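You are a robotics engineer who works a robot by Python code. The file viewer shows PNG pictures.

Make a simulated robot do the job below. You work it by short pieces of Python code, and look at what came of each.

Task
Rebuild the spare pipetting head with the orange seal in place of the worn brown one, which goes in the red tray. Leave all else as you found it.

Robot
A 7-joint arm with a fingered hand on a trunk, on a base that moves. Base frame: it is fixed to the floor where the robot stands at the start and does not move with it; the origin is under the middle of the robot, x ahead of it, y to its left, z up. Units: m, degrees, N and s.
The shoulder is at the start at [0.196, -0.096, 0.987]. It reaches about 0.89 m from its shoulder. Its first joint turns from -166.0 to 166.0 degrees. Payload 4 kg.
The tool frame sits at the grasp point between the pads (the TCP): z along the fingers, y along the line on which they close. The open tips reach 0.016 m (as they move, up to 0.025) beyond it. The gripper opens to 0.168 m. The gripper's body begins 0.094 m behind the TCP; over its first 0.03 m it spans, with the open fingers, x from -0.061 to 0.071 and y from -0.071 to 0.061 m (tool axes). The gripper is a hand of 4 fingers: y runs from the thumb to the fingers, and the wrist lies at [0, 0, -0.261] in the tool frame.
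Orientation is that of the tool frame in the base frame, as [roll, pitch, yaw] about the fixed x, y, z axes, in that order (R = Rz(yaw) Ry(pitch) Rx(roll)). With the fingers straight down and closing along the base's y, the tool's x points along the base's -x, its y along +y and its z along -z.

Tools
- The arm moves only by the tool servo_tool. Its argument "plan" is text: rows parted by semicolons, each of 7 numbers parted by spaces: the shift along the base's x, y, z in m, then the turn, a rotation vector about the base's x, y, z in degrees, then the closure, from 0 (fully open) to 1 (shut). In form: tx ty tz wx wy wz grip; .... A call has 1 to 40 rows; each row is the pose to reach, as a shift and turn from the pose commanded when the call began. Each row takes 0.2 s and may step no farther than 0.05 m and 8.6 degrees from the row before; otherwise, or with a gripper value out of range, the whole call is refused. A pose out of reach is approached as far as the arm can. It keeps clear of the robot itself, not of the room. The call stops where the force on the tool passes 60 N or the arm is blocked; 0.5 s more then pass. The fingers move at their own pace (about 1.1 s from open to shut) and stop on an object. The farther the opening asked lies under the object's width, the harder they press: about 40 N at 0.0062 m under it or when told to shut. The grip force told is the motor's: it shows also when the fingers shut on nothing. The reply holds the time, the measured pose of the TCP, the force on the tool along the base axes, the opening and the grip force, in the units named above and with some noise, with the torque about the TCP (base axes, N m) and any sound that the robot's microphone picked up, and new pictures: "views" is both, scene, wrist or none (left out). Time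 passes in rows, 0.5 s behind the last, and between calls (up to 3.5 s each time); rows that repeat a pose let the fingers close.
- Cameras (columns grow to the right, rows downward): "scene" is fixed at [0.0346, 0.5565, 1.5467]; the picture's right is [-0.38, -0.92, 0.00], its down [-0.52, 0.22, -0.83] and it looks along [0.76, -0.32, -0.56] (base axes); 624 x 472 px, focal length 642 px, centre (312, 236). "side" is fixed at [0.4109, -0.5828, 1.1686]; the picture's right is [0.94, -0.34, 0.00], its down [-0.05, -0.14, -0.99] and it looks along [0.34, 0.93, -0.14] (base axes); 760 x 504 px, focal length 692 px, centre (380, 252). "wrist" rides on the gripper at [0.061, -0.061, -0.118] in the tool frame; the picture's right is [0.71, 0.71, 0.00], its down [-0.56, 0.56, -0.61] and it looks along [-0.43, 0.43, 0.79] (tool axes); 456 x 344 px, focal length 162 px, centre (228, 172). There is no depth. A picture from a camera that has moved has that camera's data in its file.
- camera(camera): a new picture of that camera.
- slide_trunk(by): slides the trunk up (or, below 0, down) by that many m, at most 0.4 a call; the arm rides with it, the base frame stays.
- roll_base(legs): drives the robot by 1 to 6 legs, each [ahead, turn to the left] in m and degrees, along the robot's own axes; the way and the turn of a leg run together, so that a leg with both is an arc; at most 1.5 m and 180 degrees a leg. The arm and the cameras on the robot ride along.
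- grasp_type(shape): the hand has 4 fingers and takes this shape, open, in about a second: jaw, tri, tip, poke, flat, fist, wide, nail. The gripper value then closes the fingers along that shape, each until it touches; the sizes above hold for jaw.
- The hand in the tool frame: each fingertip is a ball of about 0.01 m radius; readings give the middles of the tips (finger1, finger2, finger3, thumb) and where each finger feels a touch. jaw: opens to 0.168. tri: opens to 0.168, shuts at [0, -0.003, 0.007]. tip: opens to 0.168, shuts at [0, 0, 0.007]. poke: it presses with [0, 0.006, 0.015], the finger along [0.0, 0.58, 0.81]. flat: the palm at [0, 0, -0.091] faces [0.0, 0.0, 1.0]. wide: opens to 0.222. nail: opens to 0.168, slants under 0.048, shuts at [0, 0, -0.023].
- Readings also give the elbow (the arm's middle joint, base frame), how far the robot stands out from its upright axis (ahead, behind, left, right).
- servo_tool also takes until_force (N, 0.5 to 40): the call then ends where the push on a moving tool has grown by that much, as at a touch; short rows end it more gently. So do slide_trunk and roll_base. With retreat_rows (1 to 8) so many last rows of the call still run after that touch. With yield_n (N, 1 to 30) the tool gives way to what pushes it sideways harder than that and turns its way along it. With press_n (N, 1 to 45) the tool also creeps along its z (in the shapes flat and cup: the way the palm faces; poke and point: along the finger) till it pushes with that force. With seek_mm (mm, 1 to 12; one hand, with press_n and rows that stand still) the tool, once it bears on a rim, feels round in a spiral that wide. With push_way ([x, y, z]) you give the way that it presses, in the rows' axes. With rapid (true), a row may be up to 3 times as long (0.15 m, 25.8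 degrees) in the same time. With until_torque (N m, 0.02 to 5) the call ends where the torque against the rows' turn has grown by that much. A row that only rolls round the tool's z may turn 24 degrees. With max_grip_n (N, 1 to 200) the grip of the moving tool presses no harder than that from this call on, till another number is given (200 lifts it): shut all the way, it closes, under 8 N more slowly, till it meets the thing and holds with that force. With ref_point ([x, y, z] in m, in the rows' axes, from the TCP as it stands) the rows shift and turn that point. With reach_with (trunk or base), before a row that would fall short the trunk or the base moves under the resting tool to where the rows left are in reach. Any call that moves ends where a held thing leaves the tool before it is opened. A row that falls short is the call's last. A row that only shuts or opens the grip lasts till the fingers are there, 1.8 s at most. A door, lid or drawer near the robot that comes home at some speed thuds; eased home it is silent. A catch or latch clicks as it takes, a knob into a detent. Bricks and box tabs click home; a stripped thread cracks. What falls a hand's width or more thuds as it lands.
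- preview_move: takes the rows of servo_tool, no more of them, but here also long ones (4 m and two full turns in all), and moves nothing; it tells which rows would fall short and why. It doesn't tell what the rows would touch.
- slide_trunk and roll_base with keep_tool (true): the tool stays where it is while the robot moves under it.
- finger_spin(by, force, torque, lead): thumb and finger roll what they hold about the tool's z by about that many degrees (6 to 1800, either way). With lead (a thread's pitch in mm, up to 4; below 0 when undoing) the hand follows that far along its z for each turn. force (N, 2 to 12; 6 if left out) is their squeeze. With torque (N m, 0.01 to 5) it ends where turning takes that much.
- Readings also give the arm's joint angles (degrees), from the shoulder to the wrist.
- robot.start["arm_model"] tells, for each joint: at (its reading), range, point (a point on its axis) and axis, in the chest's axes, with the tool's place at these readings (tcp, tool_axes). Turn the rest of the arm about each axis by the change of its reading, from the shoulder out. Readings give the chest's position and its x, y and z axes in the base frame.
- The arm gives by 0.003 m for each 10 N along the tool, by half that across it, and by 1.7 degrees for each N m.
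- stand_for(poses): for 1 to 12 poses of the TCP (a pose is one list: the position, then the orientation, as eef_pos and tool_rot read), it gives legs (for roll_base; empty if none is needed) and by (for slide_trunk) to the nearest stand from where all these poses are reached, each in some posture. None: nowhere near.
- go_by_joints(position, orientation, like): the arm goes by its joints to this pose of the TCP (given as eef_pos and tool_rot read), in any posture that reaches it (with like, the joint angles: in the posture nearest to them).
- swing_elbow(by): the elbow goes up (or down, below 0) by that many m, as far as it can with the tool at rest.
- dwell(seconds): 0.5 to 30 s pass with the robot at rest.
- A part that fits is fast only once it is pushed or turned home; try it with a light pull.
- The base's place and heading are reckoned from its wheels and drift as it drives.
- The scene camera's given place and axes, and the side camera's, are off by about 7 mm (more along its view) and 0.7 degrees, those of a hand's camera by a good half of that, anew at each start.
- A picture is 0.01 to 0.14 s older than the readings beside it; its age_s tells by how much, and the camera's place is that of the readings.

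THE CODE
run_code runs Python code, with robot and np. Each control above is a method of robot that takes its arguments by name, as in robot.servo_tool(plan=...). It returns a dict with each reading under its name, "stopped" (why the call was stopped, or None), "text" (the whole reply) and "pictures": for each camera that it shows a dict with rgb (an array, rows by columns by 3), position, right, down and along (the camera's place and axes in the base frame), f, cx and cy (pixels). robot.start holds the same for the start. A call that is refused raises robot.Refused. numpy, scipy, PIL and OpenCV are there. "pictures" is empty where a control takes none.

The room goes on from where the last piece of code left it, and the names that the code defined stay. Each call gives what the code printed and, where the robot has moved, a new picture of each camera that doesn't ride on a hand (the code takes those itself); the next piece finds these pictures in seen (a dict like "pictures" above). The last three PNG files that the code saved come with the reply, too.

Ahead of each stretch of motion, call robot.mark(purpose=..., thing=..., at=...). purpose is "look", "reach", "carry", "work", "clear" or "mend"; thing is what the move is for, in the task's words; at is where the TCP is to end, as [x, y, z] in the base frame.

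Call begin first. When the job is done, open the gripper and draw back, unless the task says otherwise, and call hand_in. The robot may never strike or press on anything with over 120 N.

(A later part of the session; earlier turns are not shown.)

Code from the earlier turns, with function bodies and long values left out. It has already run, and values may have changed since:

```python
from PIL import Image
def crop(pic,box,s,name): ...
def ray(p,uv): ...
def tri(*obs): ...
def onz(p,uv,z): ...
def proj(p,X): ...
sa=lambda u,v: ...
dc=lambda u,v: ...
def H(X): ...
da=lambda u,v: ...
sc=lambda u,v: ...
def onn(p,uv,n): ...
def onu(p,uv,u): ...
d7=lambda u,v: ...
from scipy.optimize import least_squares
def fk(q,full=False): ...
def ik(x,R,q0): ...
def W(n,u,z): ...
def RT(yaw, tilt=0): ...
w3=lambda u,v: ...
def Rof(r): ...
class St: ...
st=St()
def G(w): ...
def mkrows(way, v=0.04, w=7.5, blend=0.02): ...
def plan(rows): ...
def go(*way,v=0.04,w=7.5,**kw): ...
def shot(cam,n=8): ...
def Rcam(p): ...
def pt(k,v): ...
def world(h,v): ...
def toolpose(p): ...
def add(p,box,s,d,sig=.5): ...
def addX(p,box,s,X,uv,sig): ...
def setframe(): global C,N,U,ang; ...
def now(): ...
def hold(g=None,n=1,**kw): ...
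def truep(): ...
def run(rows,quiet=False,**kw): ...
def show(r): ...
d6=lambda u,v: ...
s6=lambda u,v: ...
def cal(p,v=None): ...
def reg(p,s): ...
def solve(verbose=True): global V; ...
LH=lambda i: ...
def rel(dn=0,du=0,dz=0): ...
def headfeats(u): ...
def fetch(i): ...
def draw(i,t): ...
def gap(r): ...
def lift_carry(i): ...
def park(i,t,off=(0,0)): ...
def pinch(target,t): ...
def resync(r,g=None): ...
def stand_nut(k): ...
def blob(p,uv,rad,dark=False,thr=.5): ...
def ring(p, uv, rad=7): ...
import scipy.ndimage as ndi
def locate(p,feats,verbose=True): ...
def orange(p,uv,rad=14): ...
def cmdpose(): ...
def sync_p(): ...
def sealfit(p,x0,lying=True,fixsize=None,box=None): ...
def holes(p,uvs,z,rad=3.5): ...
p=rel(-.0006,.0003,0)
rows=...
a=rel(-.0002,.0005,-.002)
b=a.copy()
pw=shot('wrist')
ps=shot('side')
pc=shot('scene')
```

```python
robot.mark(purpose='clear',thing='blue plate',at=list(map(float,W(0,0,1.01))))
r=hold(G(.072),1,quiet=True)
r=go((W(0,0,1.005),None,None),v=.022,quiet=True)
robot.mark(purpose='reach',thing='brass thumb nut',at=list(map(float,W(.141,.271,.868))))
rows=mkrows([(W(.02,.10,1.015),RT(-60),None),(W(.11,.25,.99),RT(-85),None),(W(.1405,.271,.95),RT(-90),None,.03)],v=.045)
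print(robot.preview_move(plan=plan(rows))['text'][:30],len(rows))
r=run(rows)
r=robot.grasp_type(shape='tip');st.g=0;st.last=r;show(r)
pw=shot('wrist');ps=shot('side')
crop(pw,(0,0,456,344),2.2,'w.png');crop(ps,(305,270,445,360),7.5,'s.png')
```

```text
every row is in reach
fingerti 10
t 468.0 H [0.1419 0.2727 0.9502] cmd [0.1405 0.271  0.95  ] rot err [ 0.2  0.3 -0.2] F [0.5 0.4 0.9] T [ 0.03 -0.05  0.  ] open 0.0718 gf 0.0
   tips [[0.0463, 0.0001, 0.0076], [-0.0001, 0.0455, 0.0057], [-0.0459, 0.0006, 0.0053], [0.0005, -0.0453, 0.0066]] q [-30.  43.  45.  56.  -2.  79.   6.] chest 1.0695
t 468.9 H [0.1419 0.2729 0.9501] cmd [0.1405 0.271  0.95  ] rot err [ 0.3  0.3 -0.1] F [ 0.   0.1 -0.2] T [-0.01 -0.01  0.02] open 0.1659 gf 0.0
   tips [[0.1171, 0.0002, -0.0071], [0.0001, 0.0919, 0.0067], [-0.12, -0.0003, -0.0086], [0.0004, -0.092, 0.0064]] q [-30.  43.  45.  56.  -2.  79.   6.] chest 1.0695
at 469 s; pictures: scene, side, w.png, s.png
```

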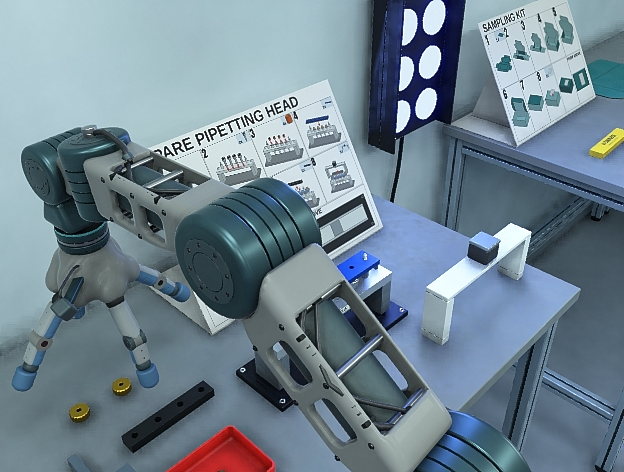

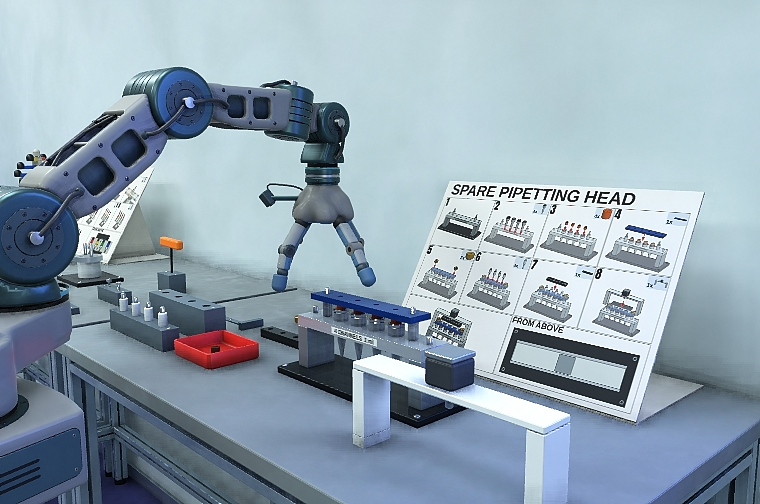

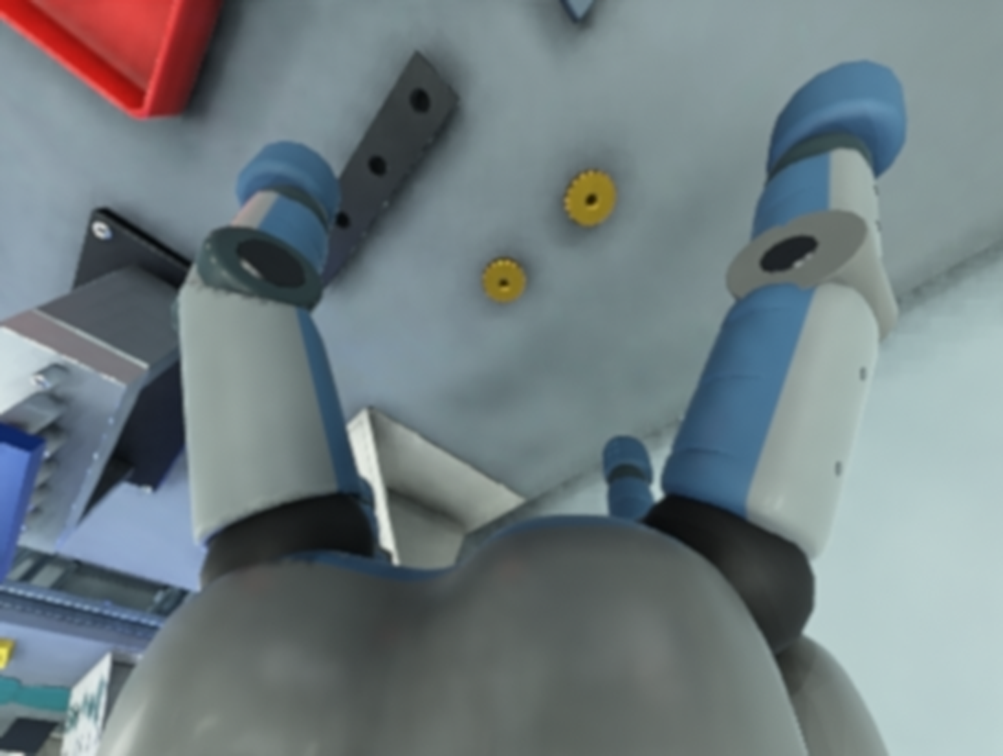

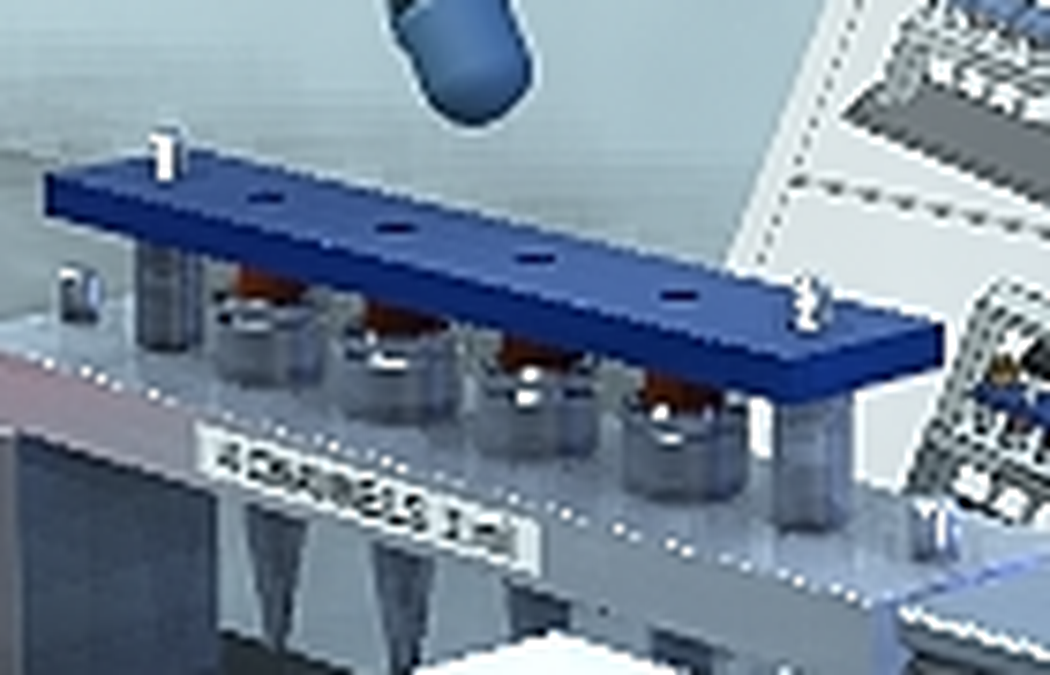

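```python
B=holes(pw,[(504/2.2,283/2.2),(591/2.2,199/2.2)],.8667,2.5)
h=H(st.p)
tg=(h[0]+B[0,0],h[1]+B[0,1]);print(tg)
rows=mkrows([(W(tg[0],tg[1],.90),None,G(.04),.02),(W(tg[0],tg[1],.886),None,None,.012)])
r=run(rows)
pw=shot('wrist');crop(pw,(150,70,310,210),6,'w.png')
x=toolpose(pw)[0];uv=proj(cal(pw),W(H(x)[0],H(x)[1],.8667));B=holes(pw,[uv],.8667,3.5)
```

```text
[228.98 128.69] [-0.0011  0.0011 -0.0834]
[268.77  90.83] [-0.0008  0.0651 -0.0834]
(np.float64(0.1394398798083119), np.float64(0.27206624562173753))
t 470.9 H [0.1404 0.2731 0.8868] cmd [0.1394 0.2721 0.886 ] rot err [ 0.2  0.3 -0.2] F [-1.1 -0.8  0.6] T [0.   0.   0.02] open 0.0459 gf 6.7
   tips [[0.1242, 0.0002, -0.0136], [-0.0003, 0.0353, 0.0063], [-0.1235, 0.0003, -0.0126], [-0.0002, -0.0308, 0.0066]] q [-32.  45.  49.  62.  -1.  70.   5.] chest 1.0695
[229.   154.28] [-0.0007  0.0007 -0.0201]
at 471 s; pictures: scene, side, w.png
```

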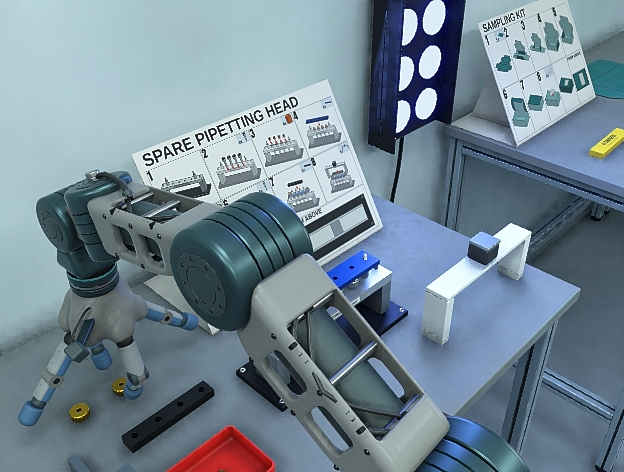

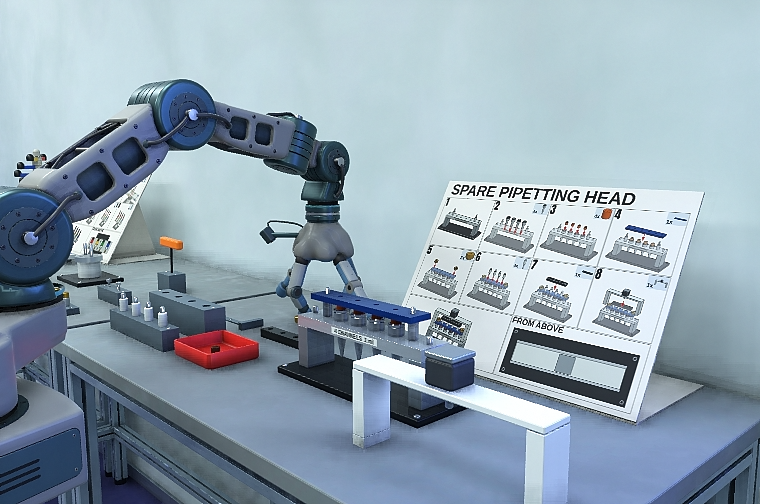

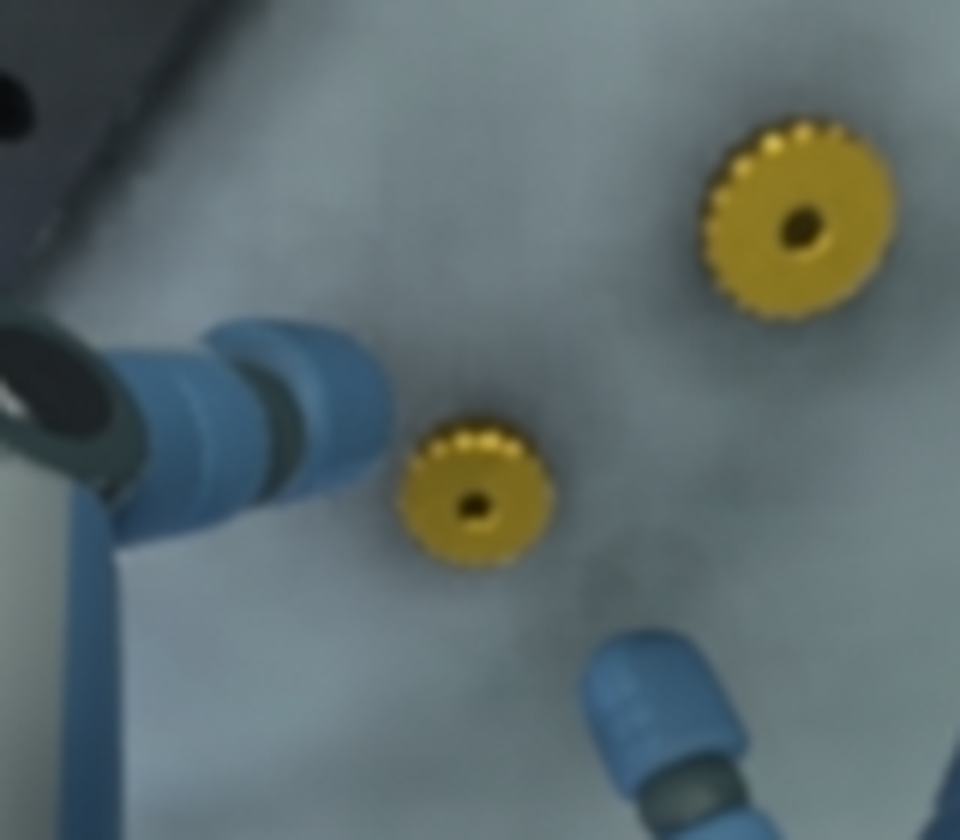

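```python
def nutfit(p,c0,z,angs=np.arange(-85,86,10),rr=(.009,.017)):
    # rim of the top face on the side away from the camera; c0 = (n,u) guess
    c=cal(p);a=p['rgb'].astype(float);k=(a[...,0]+a[...,1])/2-a[...,2]
    cam=H(c['position'] if isinstance(c,dict) else p['position']);a0=np.arctan2(c0[1]-cam[1],c0[0]-cam[0]);pts=[]
    for an in angs:
        d=np.array([np.cos(a0+np.radians(an)),np.sin(a0+np.radians(an))]);rs=np.linspace(*rr,81)
        uv=np.array([proj(c,W(c0[0]+r_*d[0],c0[1]+r_*d[1],z)) for r_ in rs])
        v=ndi.map_coordinates(k,[uv[:,1]-.5,uv[:,0]-.5],order=1);hi,lo=v[:10].mean(),v[-10:].mean()
        if hi-lo<25: continue
        i=np.argmax(v<(hi+lo)/2);pts.append(np.array(c0)+rs[i]*d)
    pts=np.array(pts);s=least_squares(lambda q:np.hypot(*(pts-q[:2]).T)-q[2],[c0[0],c0[1],.013],loss='soft_l1',f_scale=.0003)
    return s.x,len(pts),np.std(s.fun)
x=H(toolpose(pw)[0]);q=nutfit(pw,x[:2],.8667);print(q,q[0][:2]-x[:2])
print(nutfit(pw,(x[0],x[1]+.064),.8667,np.arange(-120,121,10)))
```

```text
(array([0.14  , 0.2738, 0.0123]), 18, np.float64(7.943016975612485e-05)) [-0.0004  0.0007]
(array([0.1402, 0.3376, 0.0126]), 25, np.float64(0.0001354042343192714))
at 471 s; pictures: none, as the robot has not moved
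```

```python
p=rel(-.0004,.0007,0);p[2]=.8685
r=go((p,None,G(.042)),v=.01)
r=run([(p,st.R,1.),(p,st.R,1.)],max_grip_n=15)
pw=shot('wrist');crop(pw,(170,110,290,210),8,'w.png')
x=H(toolpose(pw)[0]);q=nutfit(pw,x[:2],.8667,np.r_[-85:-64:10,-15:86:10]);print(q,q[0][:2]-x[:2])
```

```text
t 471.9 H [0.1388 0.2728 0.8688] cmd [0.139  0.2728 0.8685] rot err [ 0.2  0.3 -0.1] F [-1.   0.3  0.7] T [0.01 0.04 0.02] open 0.0408 gf 0.1
   tips [[0.1248, 0.0003, -0.0122], [0.0, 0.031, 0.0068], [-0.1235, 0.0003, -0.0126], [0.0006, -0.0299, 0.0068]] q [-32.  45.  50.  63.  -1.  67.   5.] chest 1.0695
t 473.6 H [0.1391 0.273  0.8685] cmd [0.139  0.2728 0.8685] rot err [ 0.2  0.3 -0.1] F [0.3 0.3 0.9] T [ 0.   -0.02 -0.03] open 0.0203 gf 15.0
   tips [[0.1087, -0.0001, 0.0003], [0.0004, 0.0212, 0.0073], [-0.1078, 0.0005, 0.0004], [0.0003, -0.0163, 0.0057]] q [-32.  45.  50.  63.  -1.  67.   5.] chest 1.0695
   > mean force: [-0.02, 0.04, 0.01]
   > touch: [-, [0.0005, 0.0149, 0.0072], -, [-0.0005, -0.0103, 0.0058]]
(array([0.1396, 0.2735, 0.0123]), 14, np.float64(0.0004129734954733416)) [0.0006 0.0005]
at 474 s; pictures: scene, side, w.png
```

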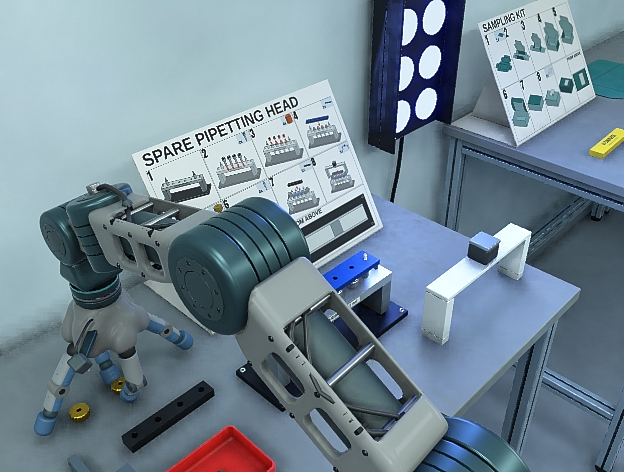

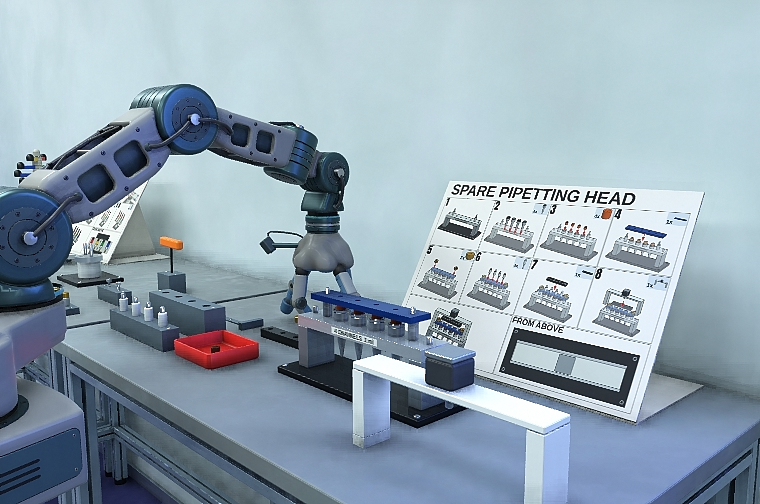

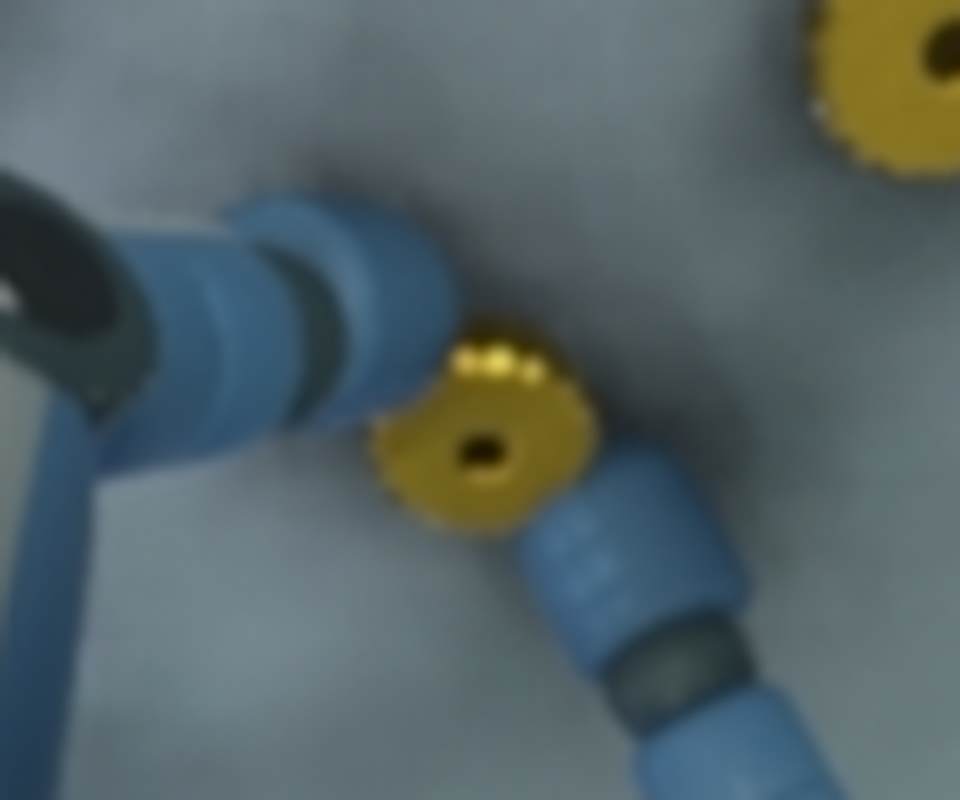

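```python
robot.mark(purpose='carry',thing='brass thumb nut',at=list(map(float,W(0,.084,.99))))
rows=mkrows([(rel(0,0,.025),None,None,.015),(W(.085,.265,.975),None,None),(W(.04,.21,1.02),RT(-82),None),(W(-.002,.09,1.02),RT(-73),None),(W(-.0022,.0826,1.012),None,None,.015),(W(-.0022,.0826,1.001),None,None,.01)],v=.04)
print(robot.preview_move(plan=plan(rows))['text'][:30],len(rows))
r=run(rows)
pw=shot('wrist');ps=shot('side');pc=shot('scene')
crop(pw,(0,0,456,344),2.2,'w.png');crop(ps,(290,250,380,330),11,'s.png');crop(pc,(240,250,340,350),9,'c.png')
```

```text
every row is in reach
fingerti 13
t 476.6 H [-0.0015  0.0823  1.0023] cmd [-0.0022  0.0826  1.001 ] rot err [ 0.1 -0.1  0.1] F [-0.2 -0.5 -0.7] T [ 0.03 -0.01  0.  ] open 0.0203 gf 15.5
   tips [[0.0975, -0.0006, 0.0046], [0.0004, 0.0212, 0.0073], [-0.0968, -0.0001, 0.0054], [0.0003, -0.0163, 0.0057]] q [-34.  75.  17.  89.  -0.  74. -40.] chest 1.0681
   > touch: [-, [0.0002, 0.0153, 0.0062], -, [-0.0006, -0.0099, 0.0063]]
at 477 s; pictures: scene, side, w.png, s.png, c.png
```

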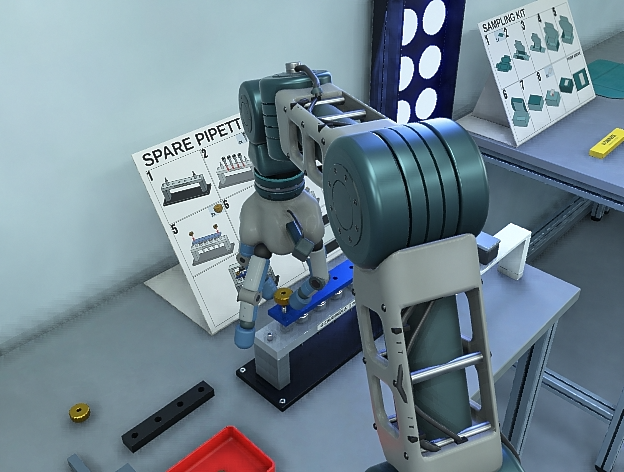

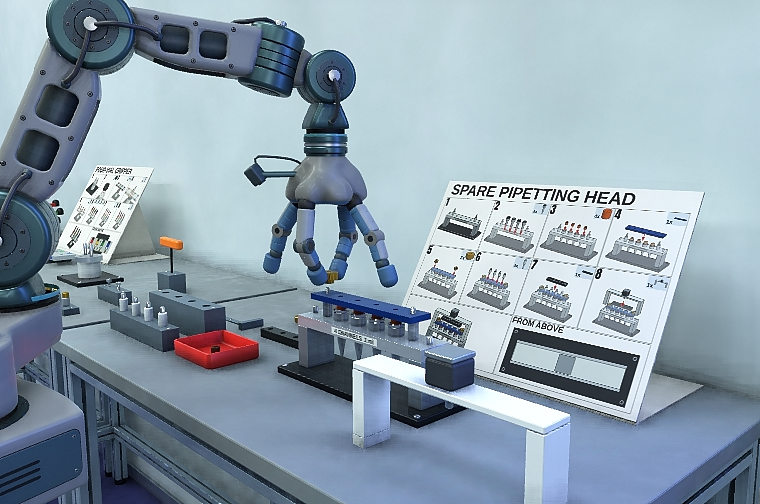

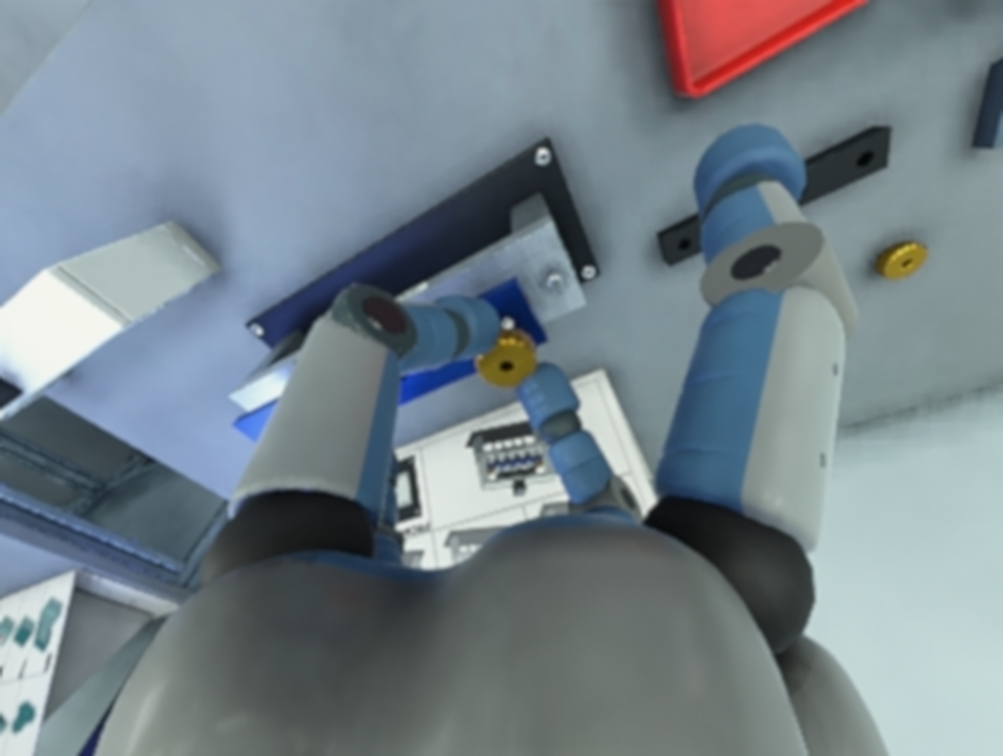

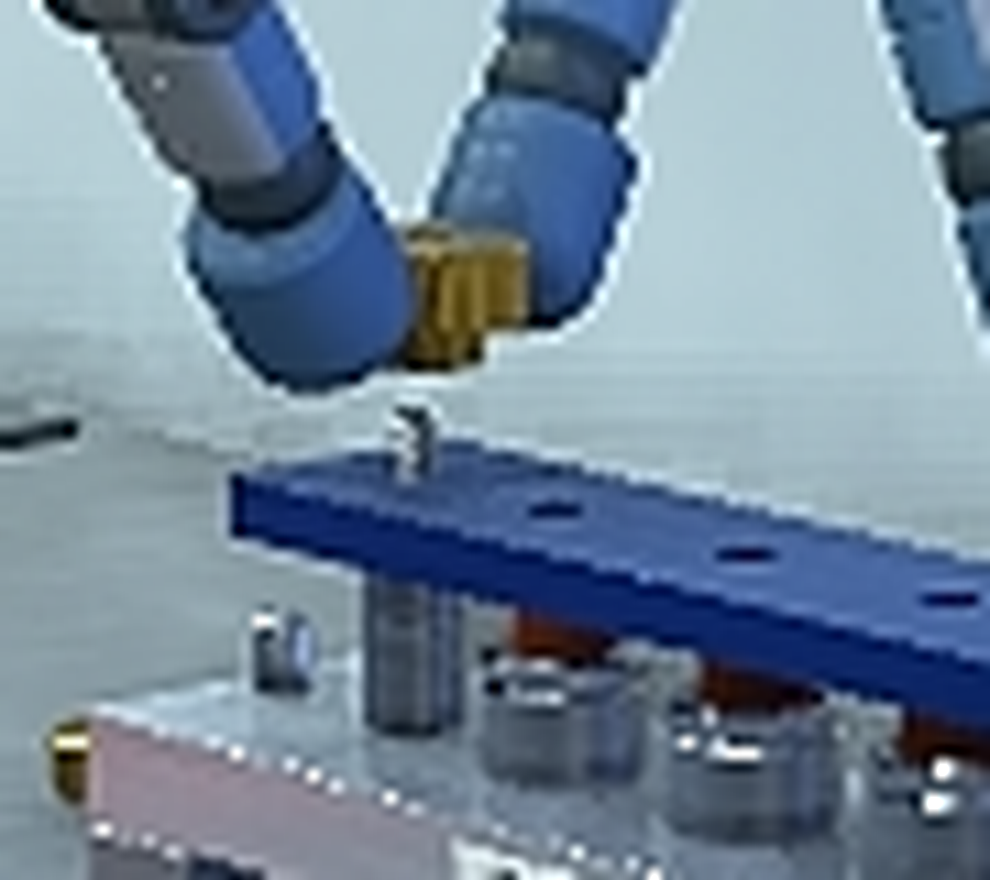

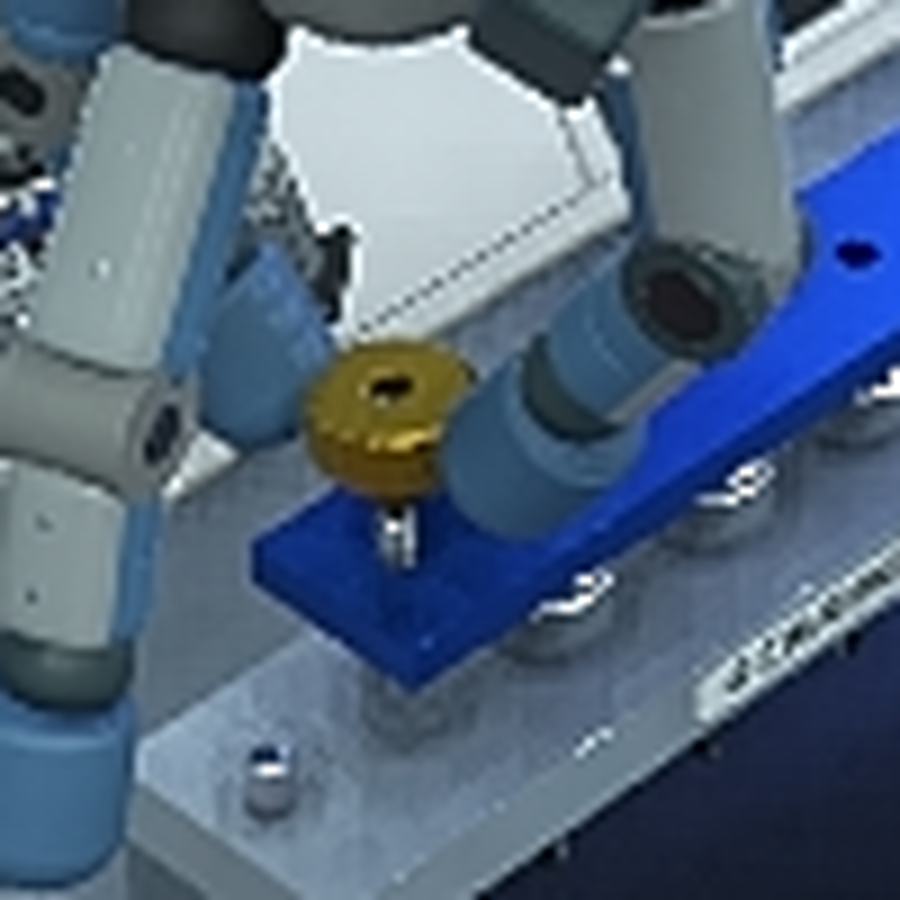

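```python
print([k for k in V if 'screw' in k or 'nut' in k or 'stud' in k])
t=locate(pw,[('screwFL',6,0),('screwFR',5,0)])
x=H(toolpose(pw)[0])
q=nutfit(pw,x[:2]+[.002,.0005],x[2]-.0018,np.r_[-85:-4:8,80:100:8]);print(q,q[0][:2]-x[:2])
q=nutfit(pw,x[:2]+[.002,.0005],x[2]-.0018,np.r_[-100:-75:8,5:86:8]);print(q,q[0][:2]-x[:2])
def overlay(p,pts,box,s,name,circ=()):
    im=Image.fromarray(p['rgb']).crop(box);im=im.resize((int(im.width*s),int(im.height*s)),Image.LANCZOS)
    from PIL import ImageDraw
    d=ImageDraw.Draw(im);c=cal(p)
    for X in pts:
        u_=(proj(c,X)-box[:2])*s;d.line([u_[0]-6,u_[1],u_[0]+6,u_[1]],fill='red');d.line([u_[0],u_[1]-6,u_[0],u_[1]+6],fill='red')
    for (n_,u0,z_,r_) in circ:
        P_=[tuple((proj(c,W(n_+r_*np.cos(a),u0+r_*np.sin(a),z_))-box[:2])*s) for a in np.linspace(0,2*np.pi,49)];d.line(P_,fill='red')
    im.save(name)
zt=t[2]-.0018
overlay(pc,[W(0,.084,zt),W(0,.084,.976),W(0,.084,.9673)],(260,275,310,325),18,'c.png',[(0,.084,zt,.0125)])
overlay(ps,[W(0,.084,zt),W(0,.084,.976),W(0,.084,.9673)],(305,262,355,312),18,'s.png',[(0,.084,zt,.0125),(0,.084,.95,.0055)])
d_=t-x
overlay(pw,[W(-d_[0],.084-d_[1],zt-d_[2]),W(-d_[0],.084-d_[1],.976-d_[2]),W(-d_[0],.084-d_[1],.9673-d_[2])],(205,135,255,185),18,'w.png',[(-d_[0],.084-d_[1],zt-d_[2],.0125)])
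```

```text
[]
located [-0.0006  0.082   1.0023] read [-0.0015  0.0823  1.0023] drot [ 0.07 -0.01 -0.49] res [ 0.2  0.4 -0.3 -0.5]
(array([-0.0007,  0.0831,  0.0125]), 14, np.float64(0.00011658627003109052)) [0.0008 0.0008]
(array([-0.0008,  0.0828,  0.0125]), 15, np.float64(0.00032043057408744123)) [0.0007 0.0006]
at 477 s; pictures: c.png, s.png, w.png
```

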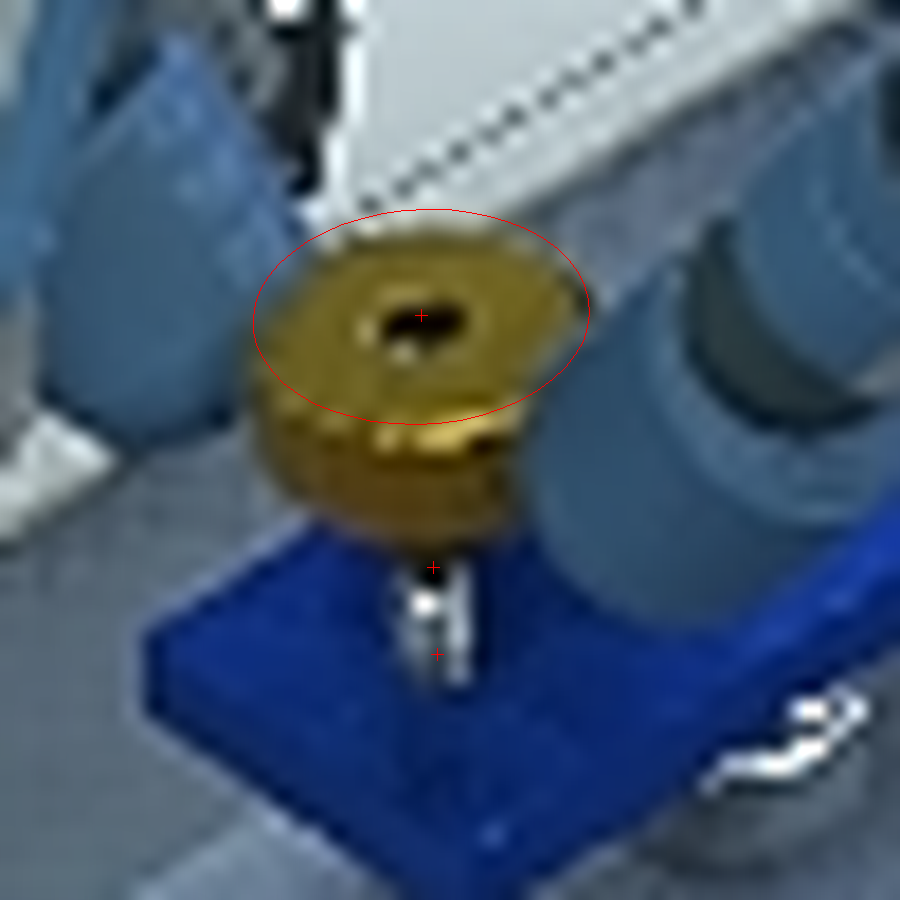

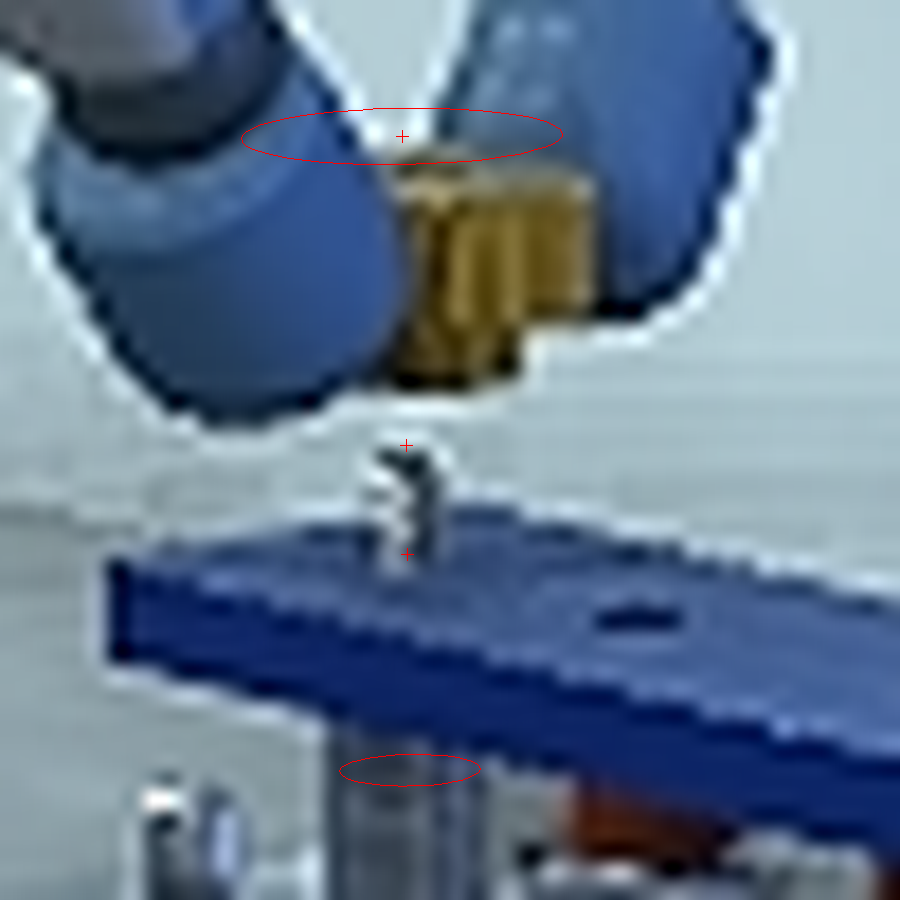

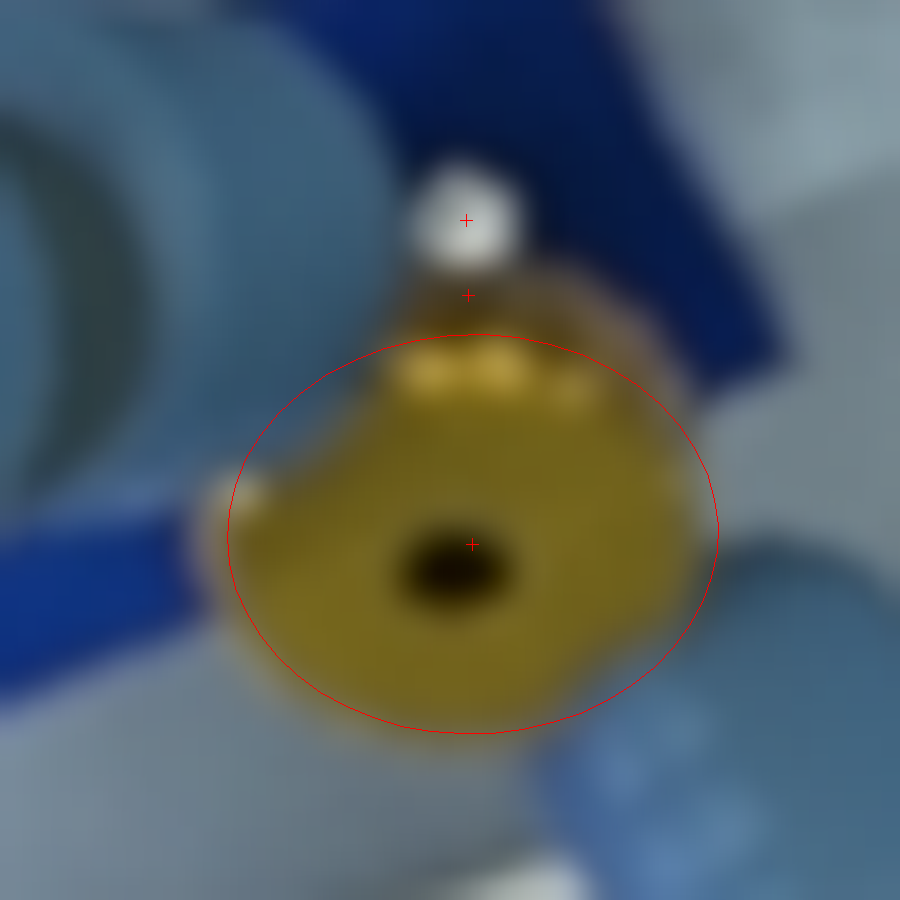

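```python
a=rel(-.0018,.002,-.004);b=a.copy();b[2]=.9865
r=go((a,None,None,.003),(b,None,None,.002),until_force=2.5)
pw=shot('wrist');ps=shot('side');pc=shot('scene')
t=locate(pw,[('screwFL',6,0),('screwFR',5,0)]);x=H(toolpose(pw)[0])
zt=t[2]-.0045
q=nutfit(pw,x[:2]+[.002,.0005],x[2]-.0045,np.r_[-85:-4:8,80:100:8]);print(q,q[0][:2]-x[:2]+t[:2])
overlay(pc,[W(0,.084,zt),W(0,.084,.9673)],(260,275,310,325),18,'c.png',[(0,.084,zt,.0125)])
overlay(ps,[W(0,.084,zt),W(0,.084,.9673)],(305,262,355,312),18,'s.png',[(0,.084,zt,.0125),(0,.084,.95,.0055)])
```

```text
t 478.3 H [-0.0029  0.0861  0.9944] cmd [-0.004   0.0846  0.9944] rot err [ 0.2 -0.1  0. ] F [ 0.3 -0.3  0.7] T [ 0.01 -0.03  0.  ] open 0.02 gf 15.4
   tips [[0.0975, -0.0006, 0.0046], [0.0008, 0.0202, 0.006], [-0.0968, -0.0001, 0.0054], [-0.0003, -0.0186, 0.0065]] q [-35.  75.  17.  90.  -0.  72. -40.] chest 1.0681
   > touch: [-, [-0.0004, 0.0144, 0.0058], -, [0.0, -0.0116, 0.0072]]
   > stopped in row 6: the force on the tool changed by as much as was asked; the commanded pose now lies on the row's line, as far along as the tool got
located [-0.003   0.0862  0.9905] read [-0.0029  0.0861  0.9944] drot [ 0.29  0.08 -0.27] res [-0.1  0.3  0.2 -0.6]
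(array([-0.0015,  0.0859,  0.013 ]), 14, np.float64(6.292183991714852e-05)) [-0.0016  0.086 ]
at 478 s; pictures: scene, side, c.png, s.png
```

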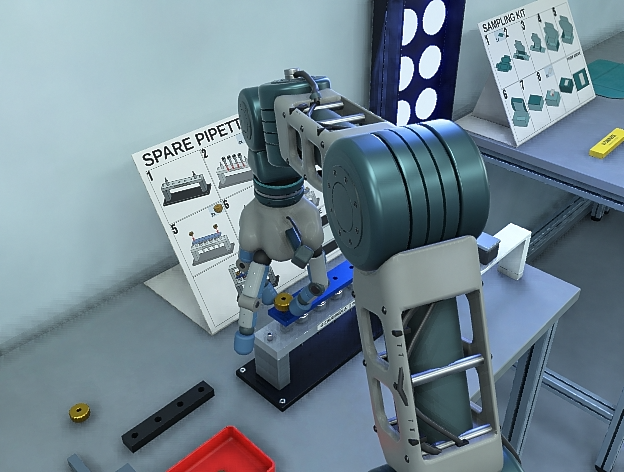

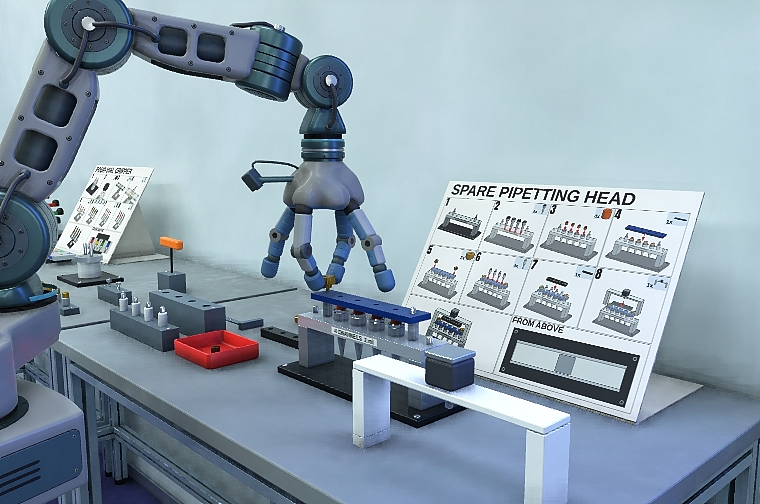

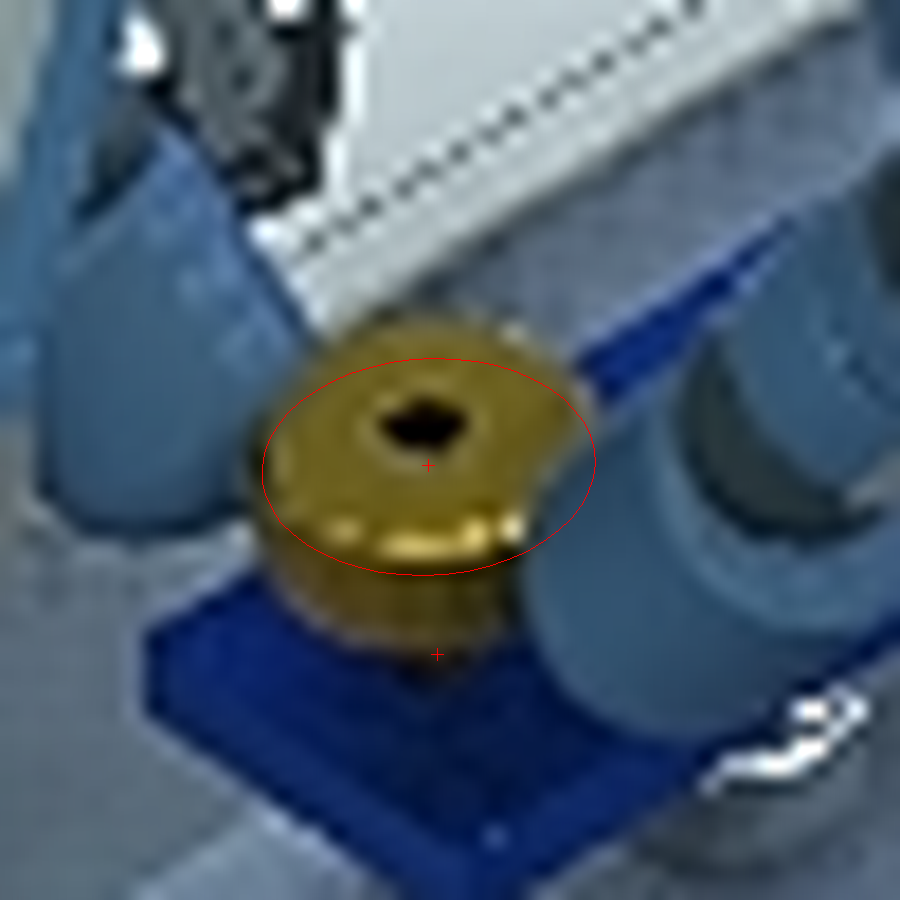

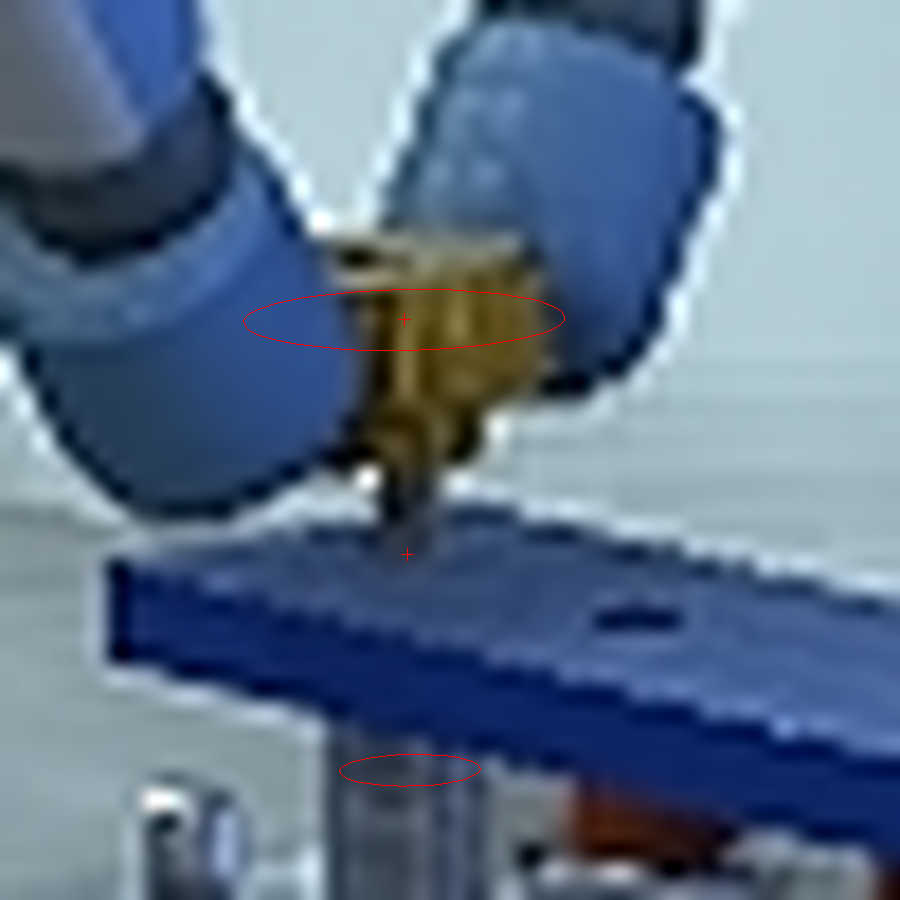

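```python
ps=shot('side',16);pw=shot('wrist',16)
crop(ps,(312,270,347,300),28,'s.png');crop(pw,(0,0,456,344),2.2,'w.png');crop(pw,(205,135,255,185),18,'w2.png')
print([now() for i in range(1)],st.last['eef_pos'],H(st.last['eef_pos']))
print(locate.obs)
c=cal(pw)
for k in ('screwFL','screwFR','screwBL'):
    try: X=world(pt(k,V),V);print(k,H(X),proj(c,X))
    except Exception as e: print(k,e)
```

```text
[(array([-0.0029,  0.0861,  0.9944]), array([ 0.19, -0.09,  0.04]))] [0.6597, 0.3546, 0.9945] [-0.0034  0.0866  0.9945]
[(array([0.6059, 0.3813, 0.8599]), array([245.3182,  74.4545])), (array([0.7119, 0.1385, 0.8599]), array([111.8538, 156.0231]))]
screwFL [-0.042   0.1325  0.8599] [245.7156  74.1217]
screwFR [-0.042  -0.1323  0.8599] [113.4406 153.2786]
screwBL [0.0423 0.1325 0.8599] [267.0481 126.997 ]
at 478 s; pictures: s.png, w.png, w2.png
```

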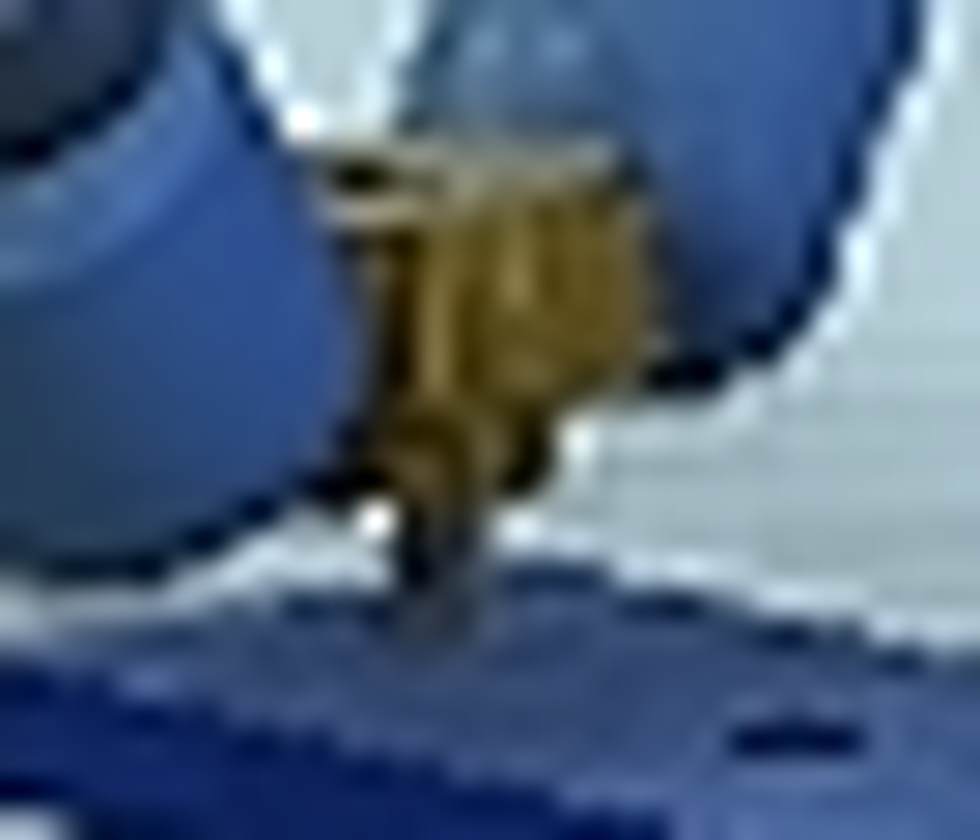

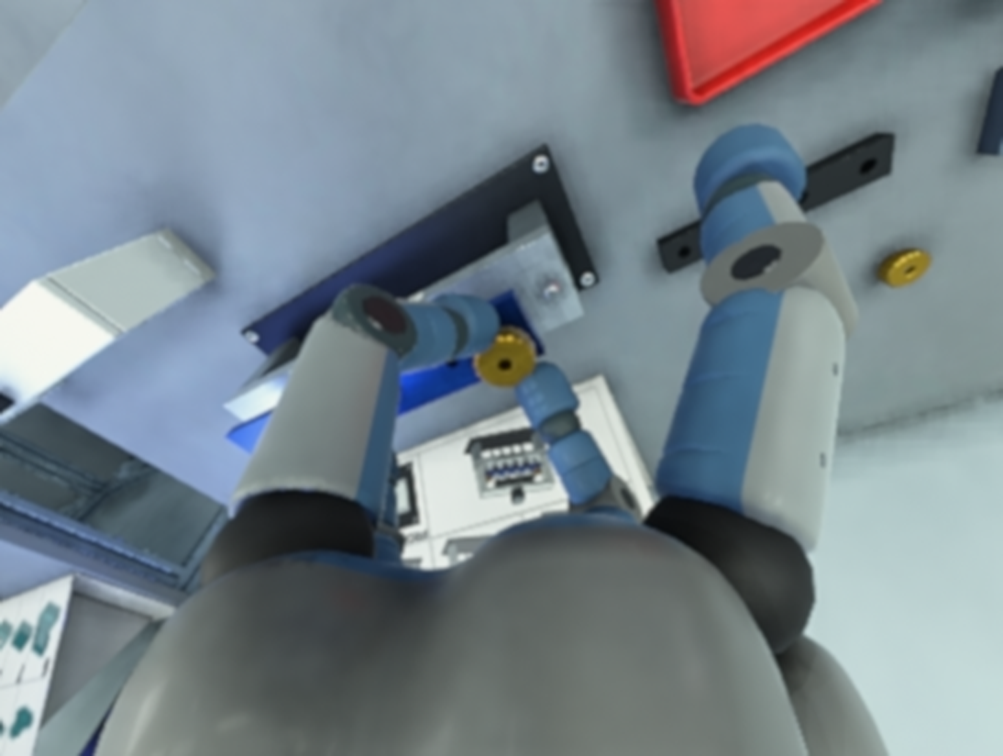

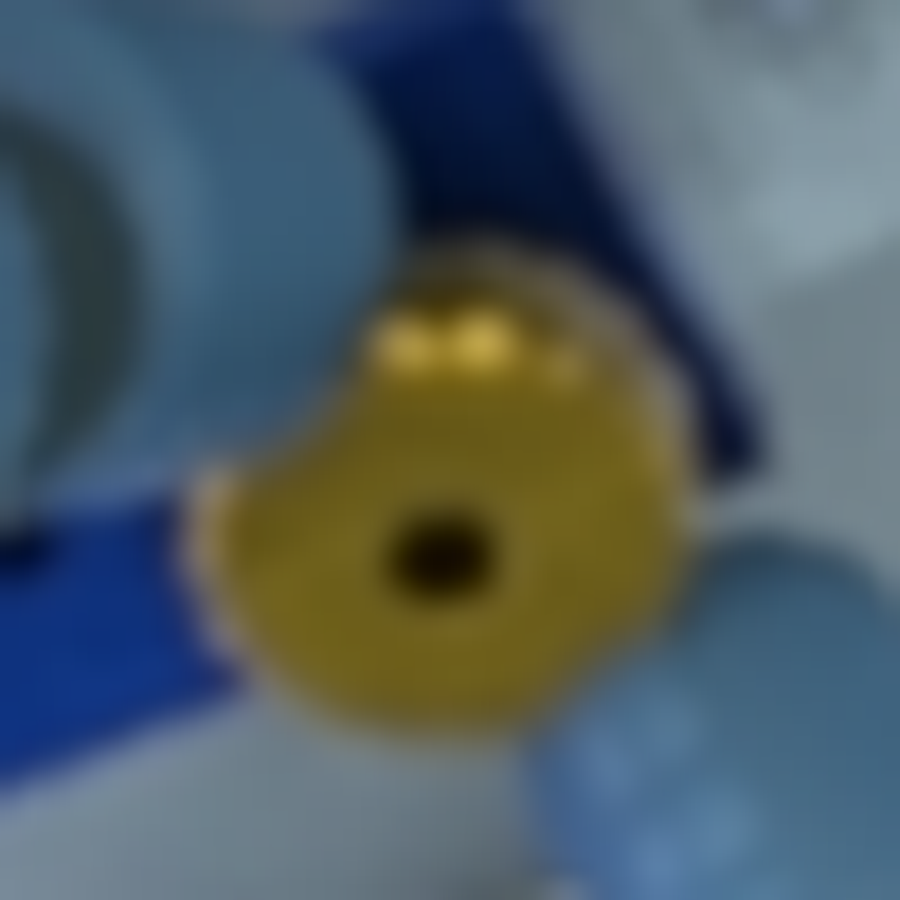

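```python
t=locate(pw,[('screwFL',5,0),('screwBL',4,0),('screwFR',(114.3,153.3))]);print(locate.obs)
x=H(toolpose(pw)[0])
for dz in(.0035,.0045):
    q=nutfit(pw,x[:2]+[.001,.0],x[2]-dz,np.r_[-85:-4:8,80:100:8]);print(q,q[0][:2]-x[:2]+t[:2])
zt=t[2]-.004
overlay(pc,[W(0,.084,zt),W(0,.084,.9673)],(260,275,310,325),18,'c.png',[(0,.084,zt,.0125)])
overlay(ps,[W(0,.084,zt),W(0,.084,.9673)],(305,262,355,312),18,'s.png',[(0,.084,zt,.0125),(0,.084,.9755,.0075)])
```

```text
located [-0.0033  0.0866  0.9954] read [-0.0029  0.0861  0.9944] drot [-0.08  0.01 -0.1 ] res [ 0.2  0.  -0.1 -0.1 -0.2  0.1]
[(array([0.6059, 0.3813, 0.8599]), array([245.3182,  74.4545])), (array([0.6832, 0.415 , 0.8599]), array([267.0263, 127.1316])), (array([0.7119, 0.1385, 0.8599]), array([114.3, 153.3]))]
(array([-0.0022,  0.0861,  0.0129]), 14, np.float64(9.039608675091057e-05)) [-0.0026  0.0866]
(array([-0.0017,  0.0858,  0.013 ]), 14, np.float64(7.48691373419963e-05)) [-0.0022  0.0863]
at 478 s; pictures: c.png, s.png
```

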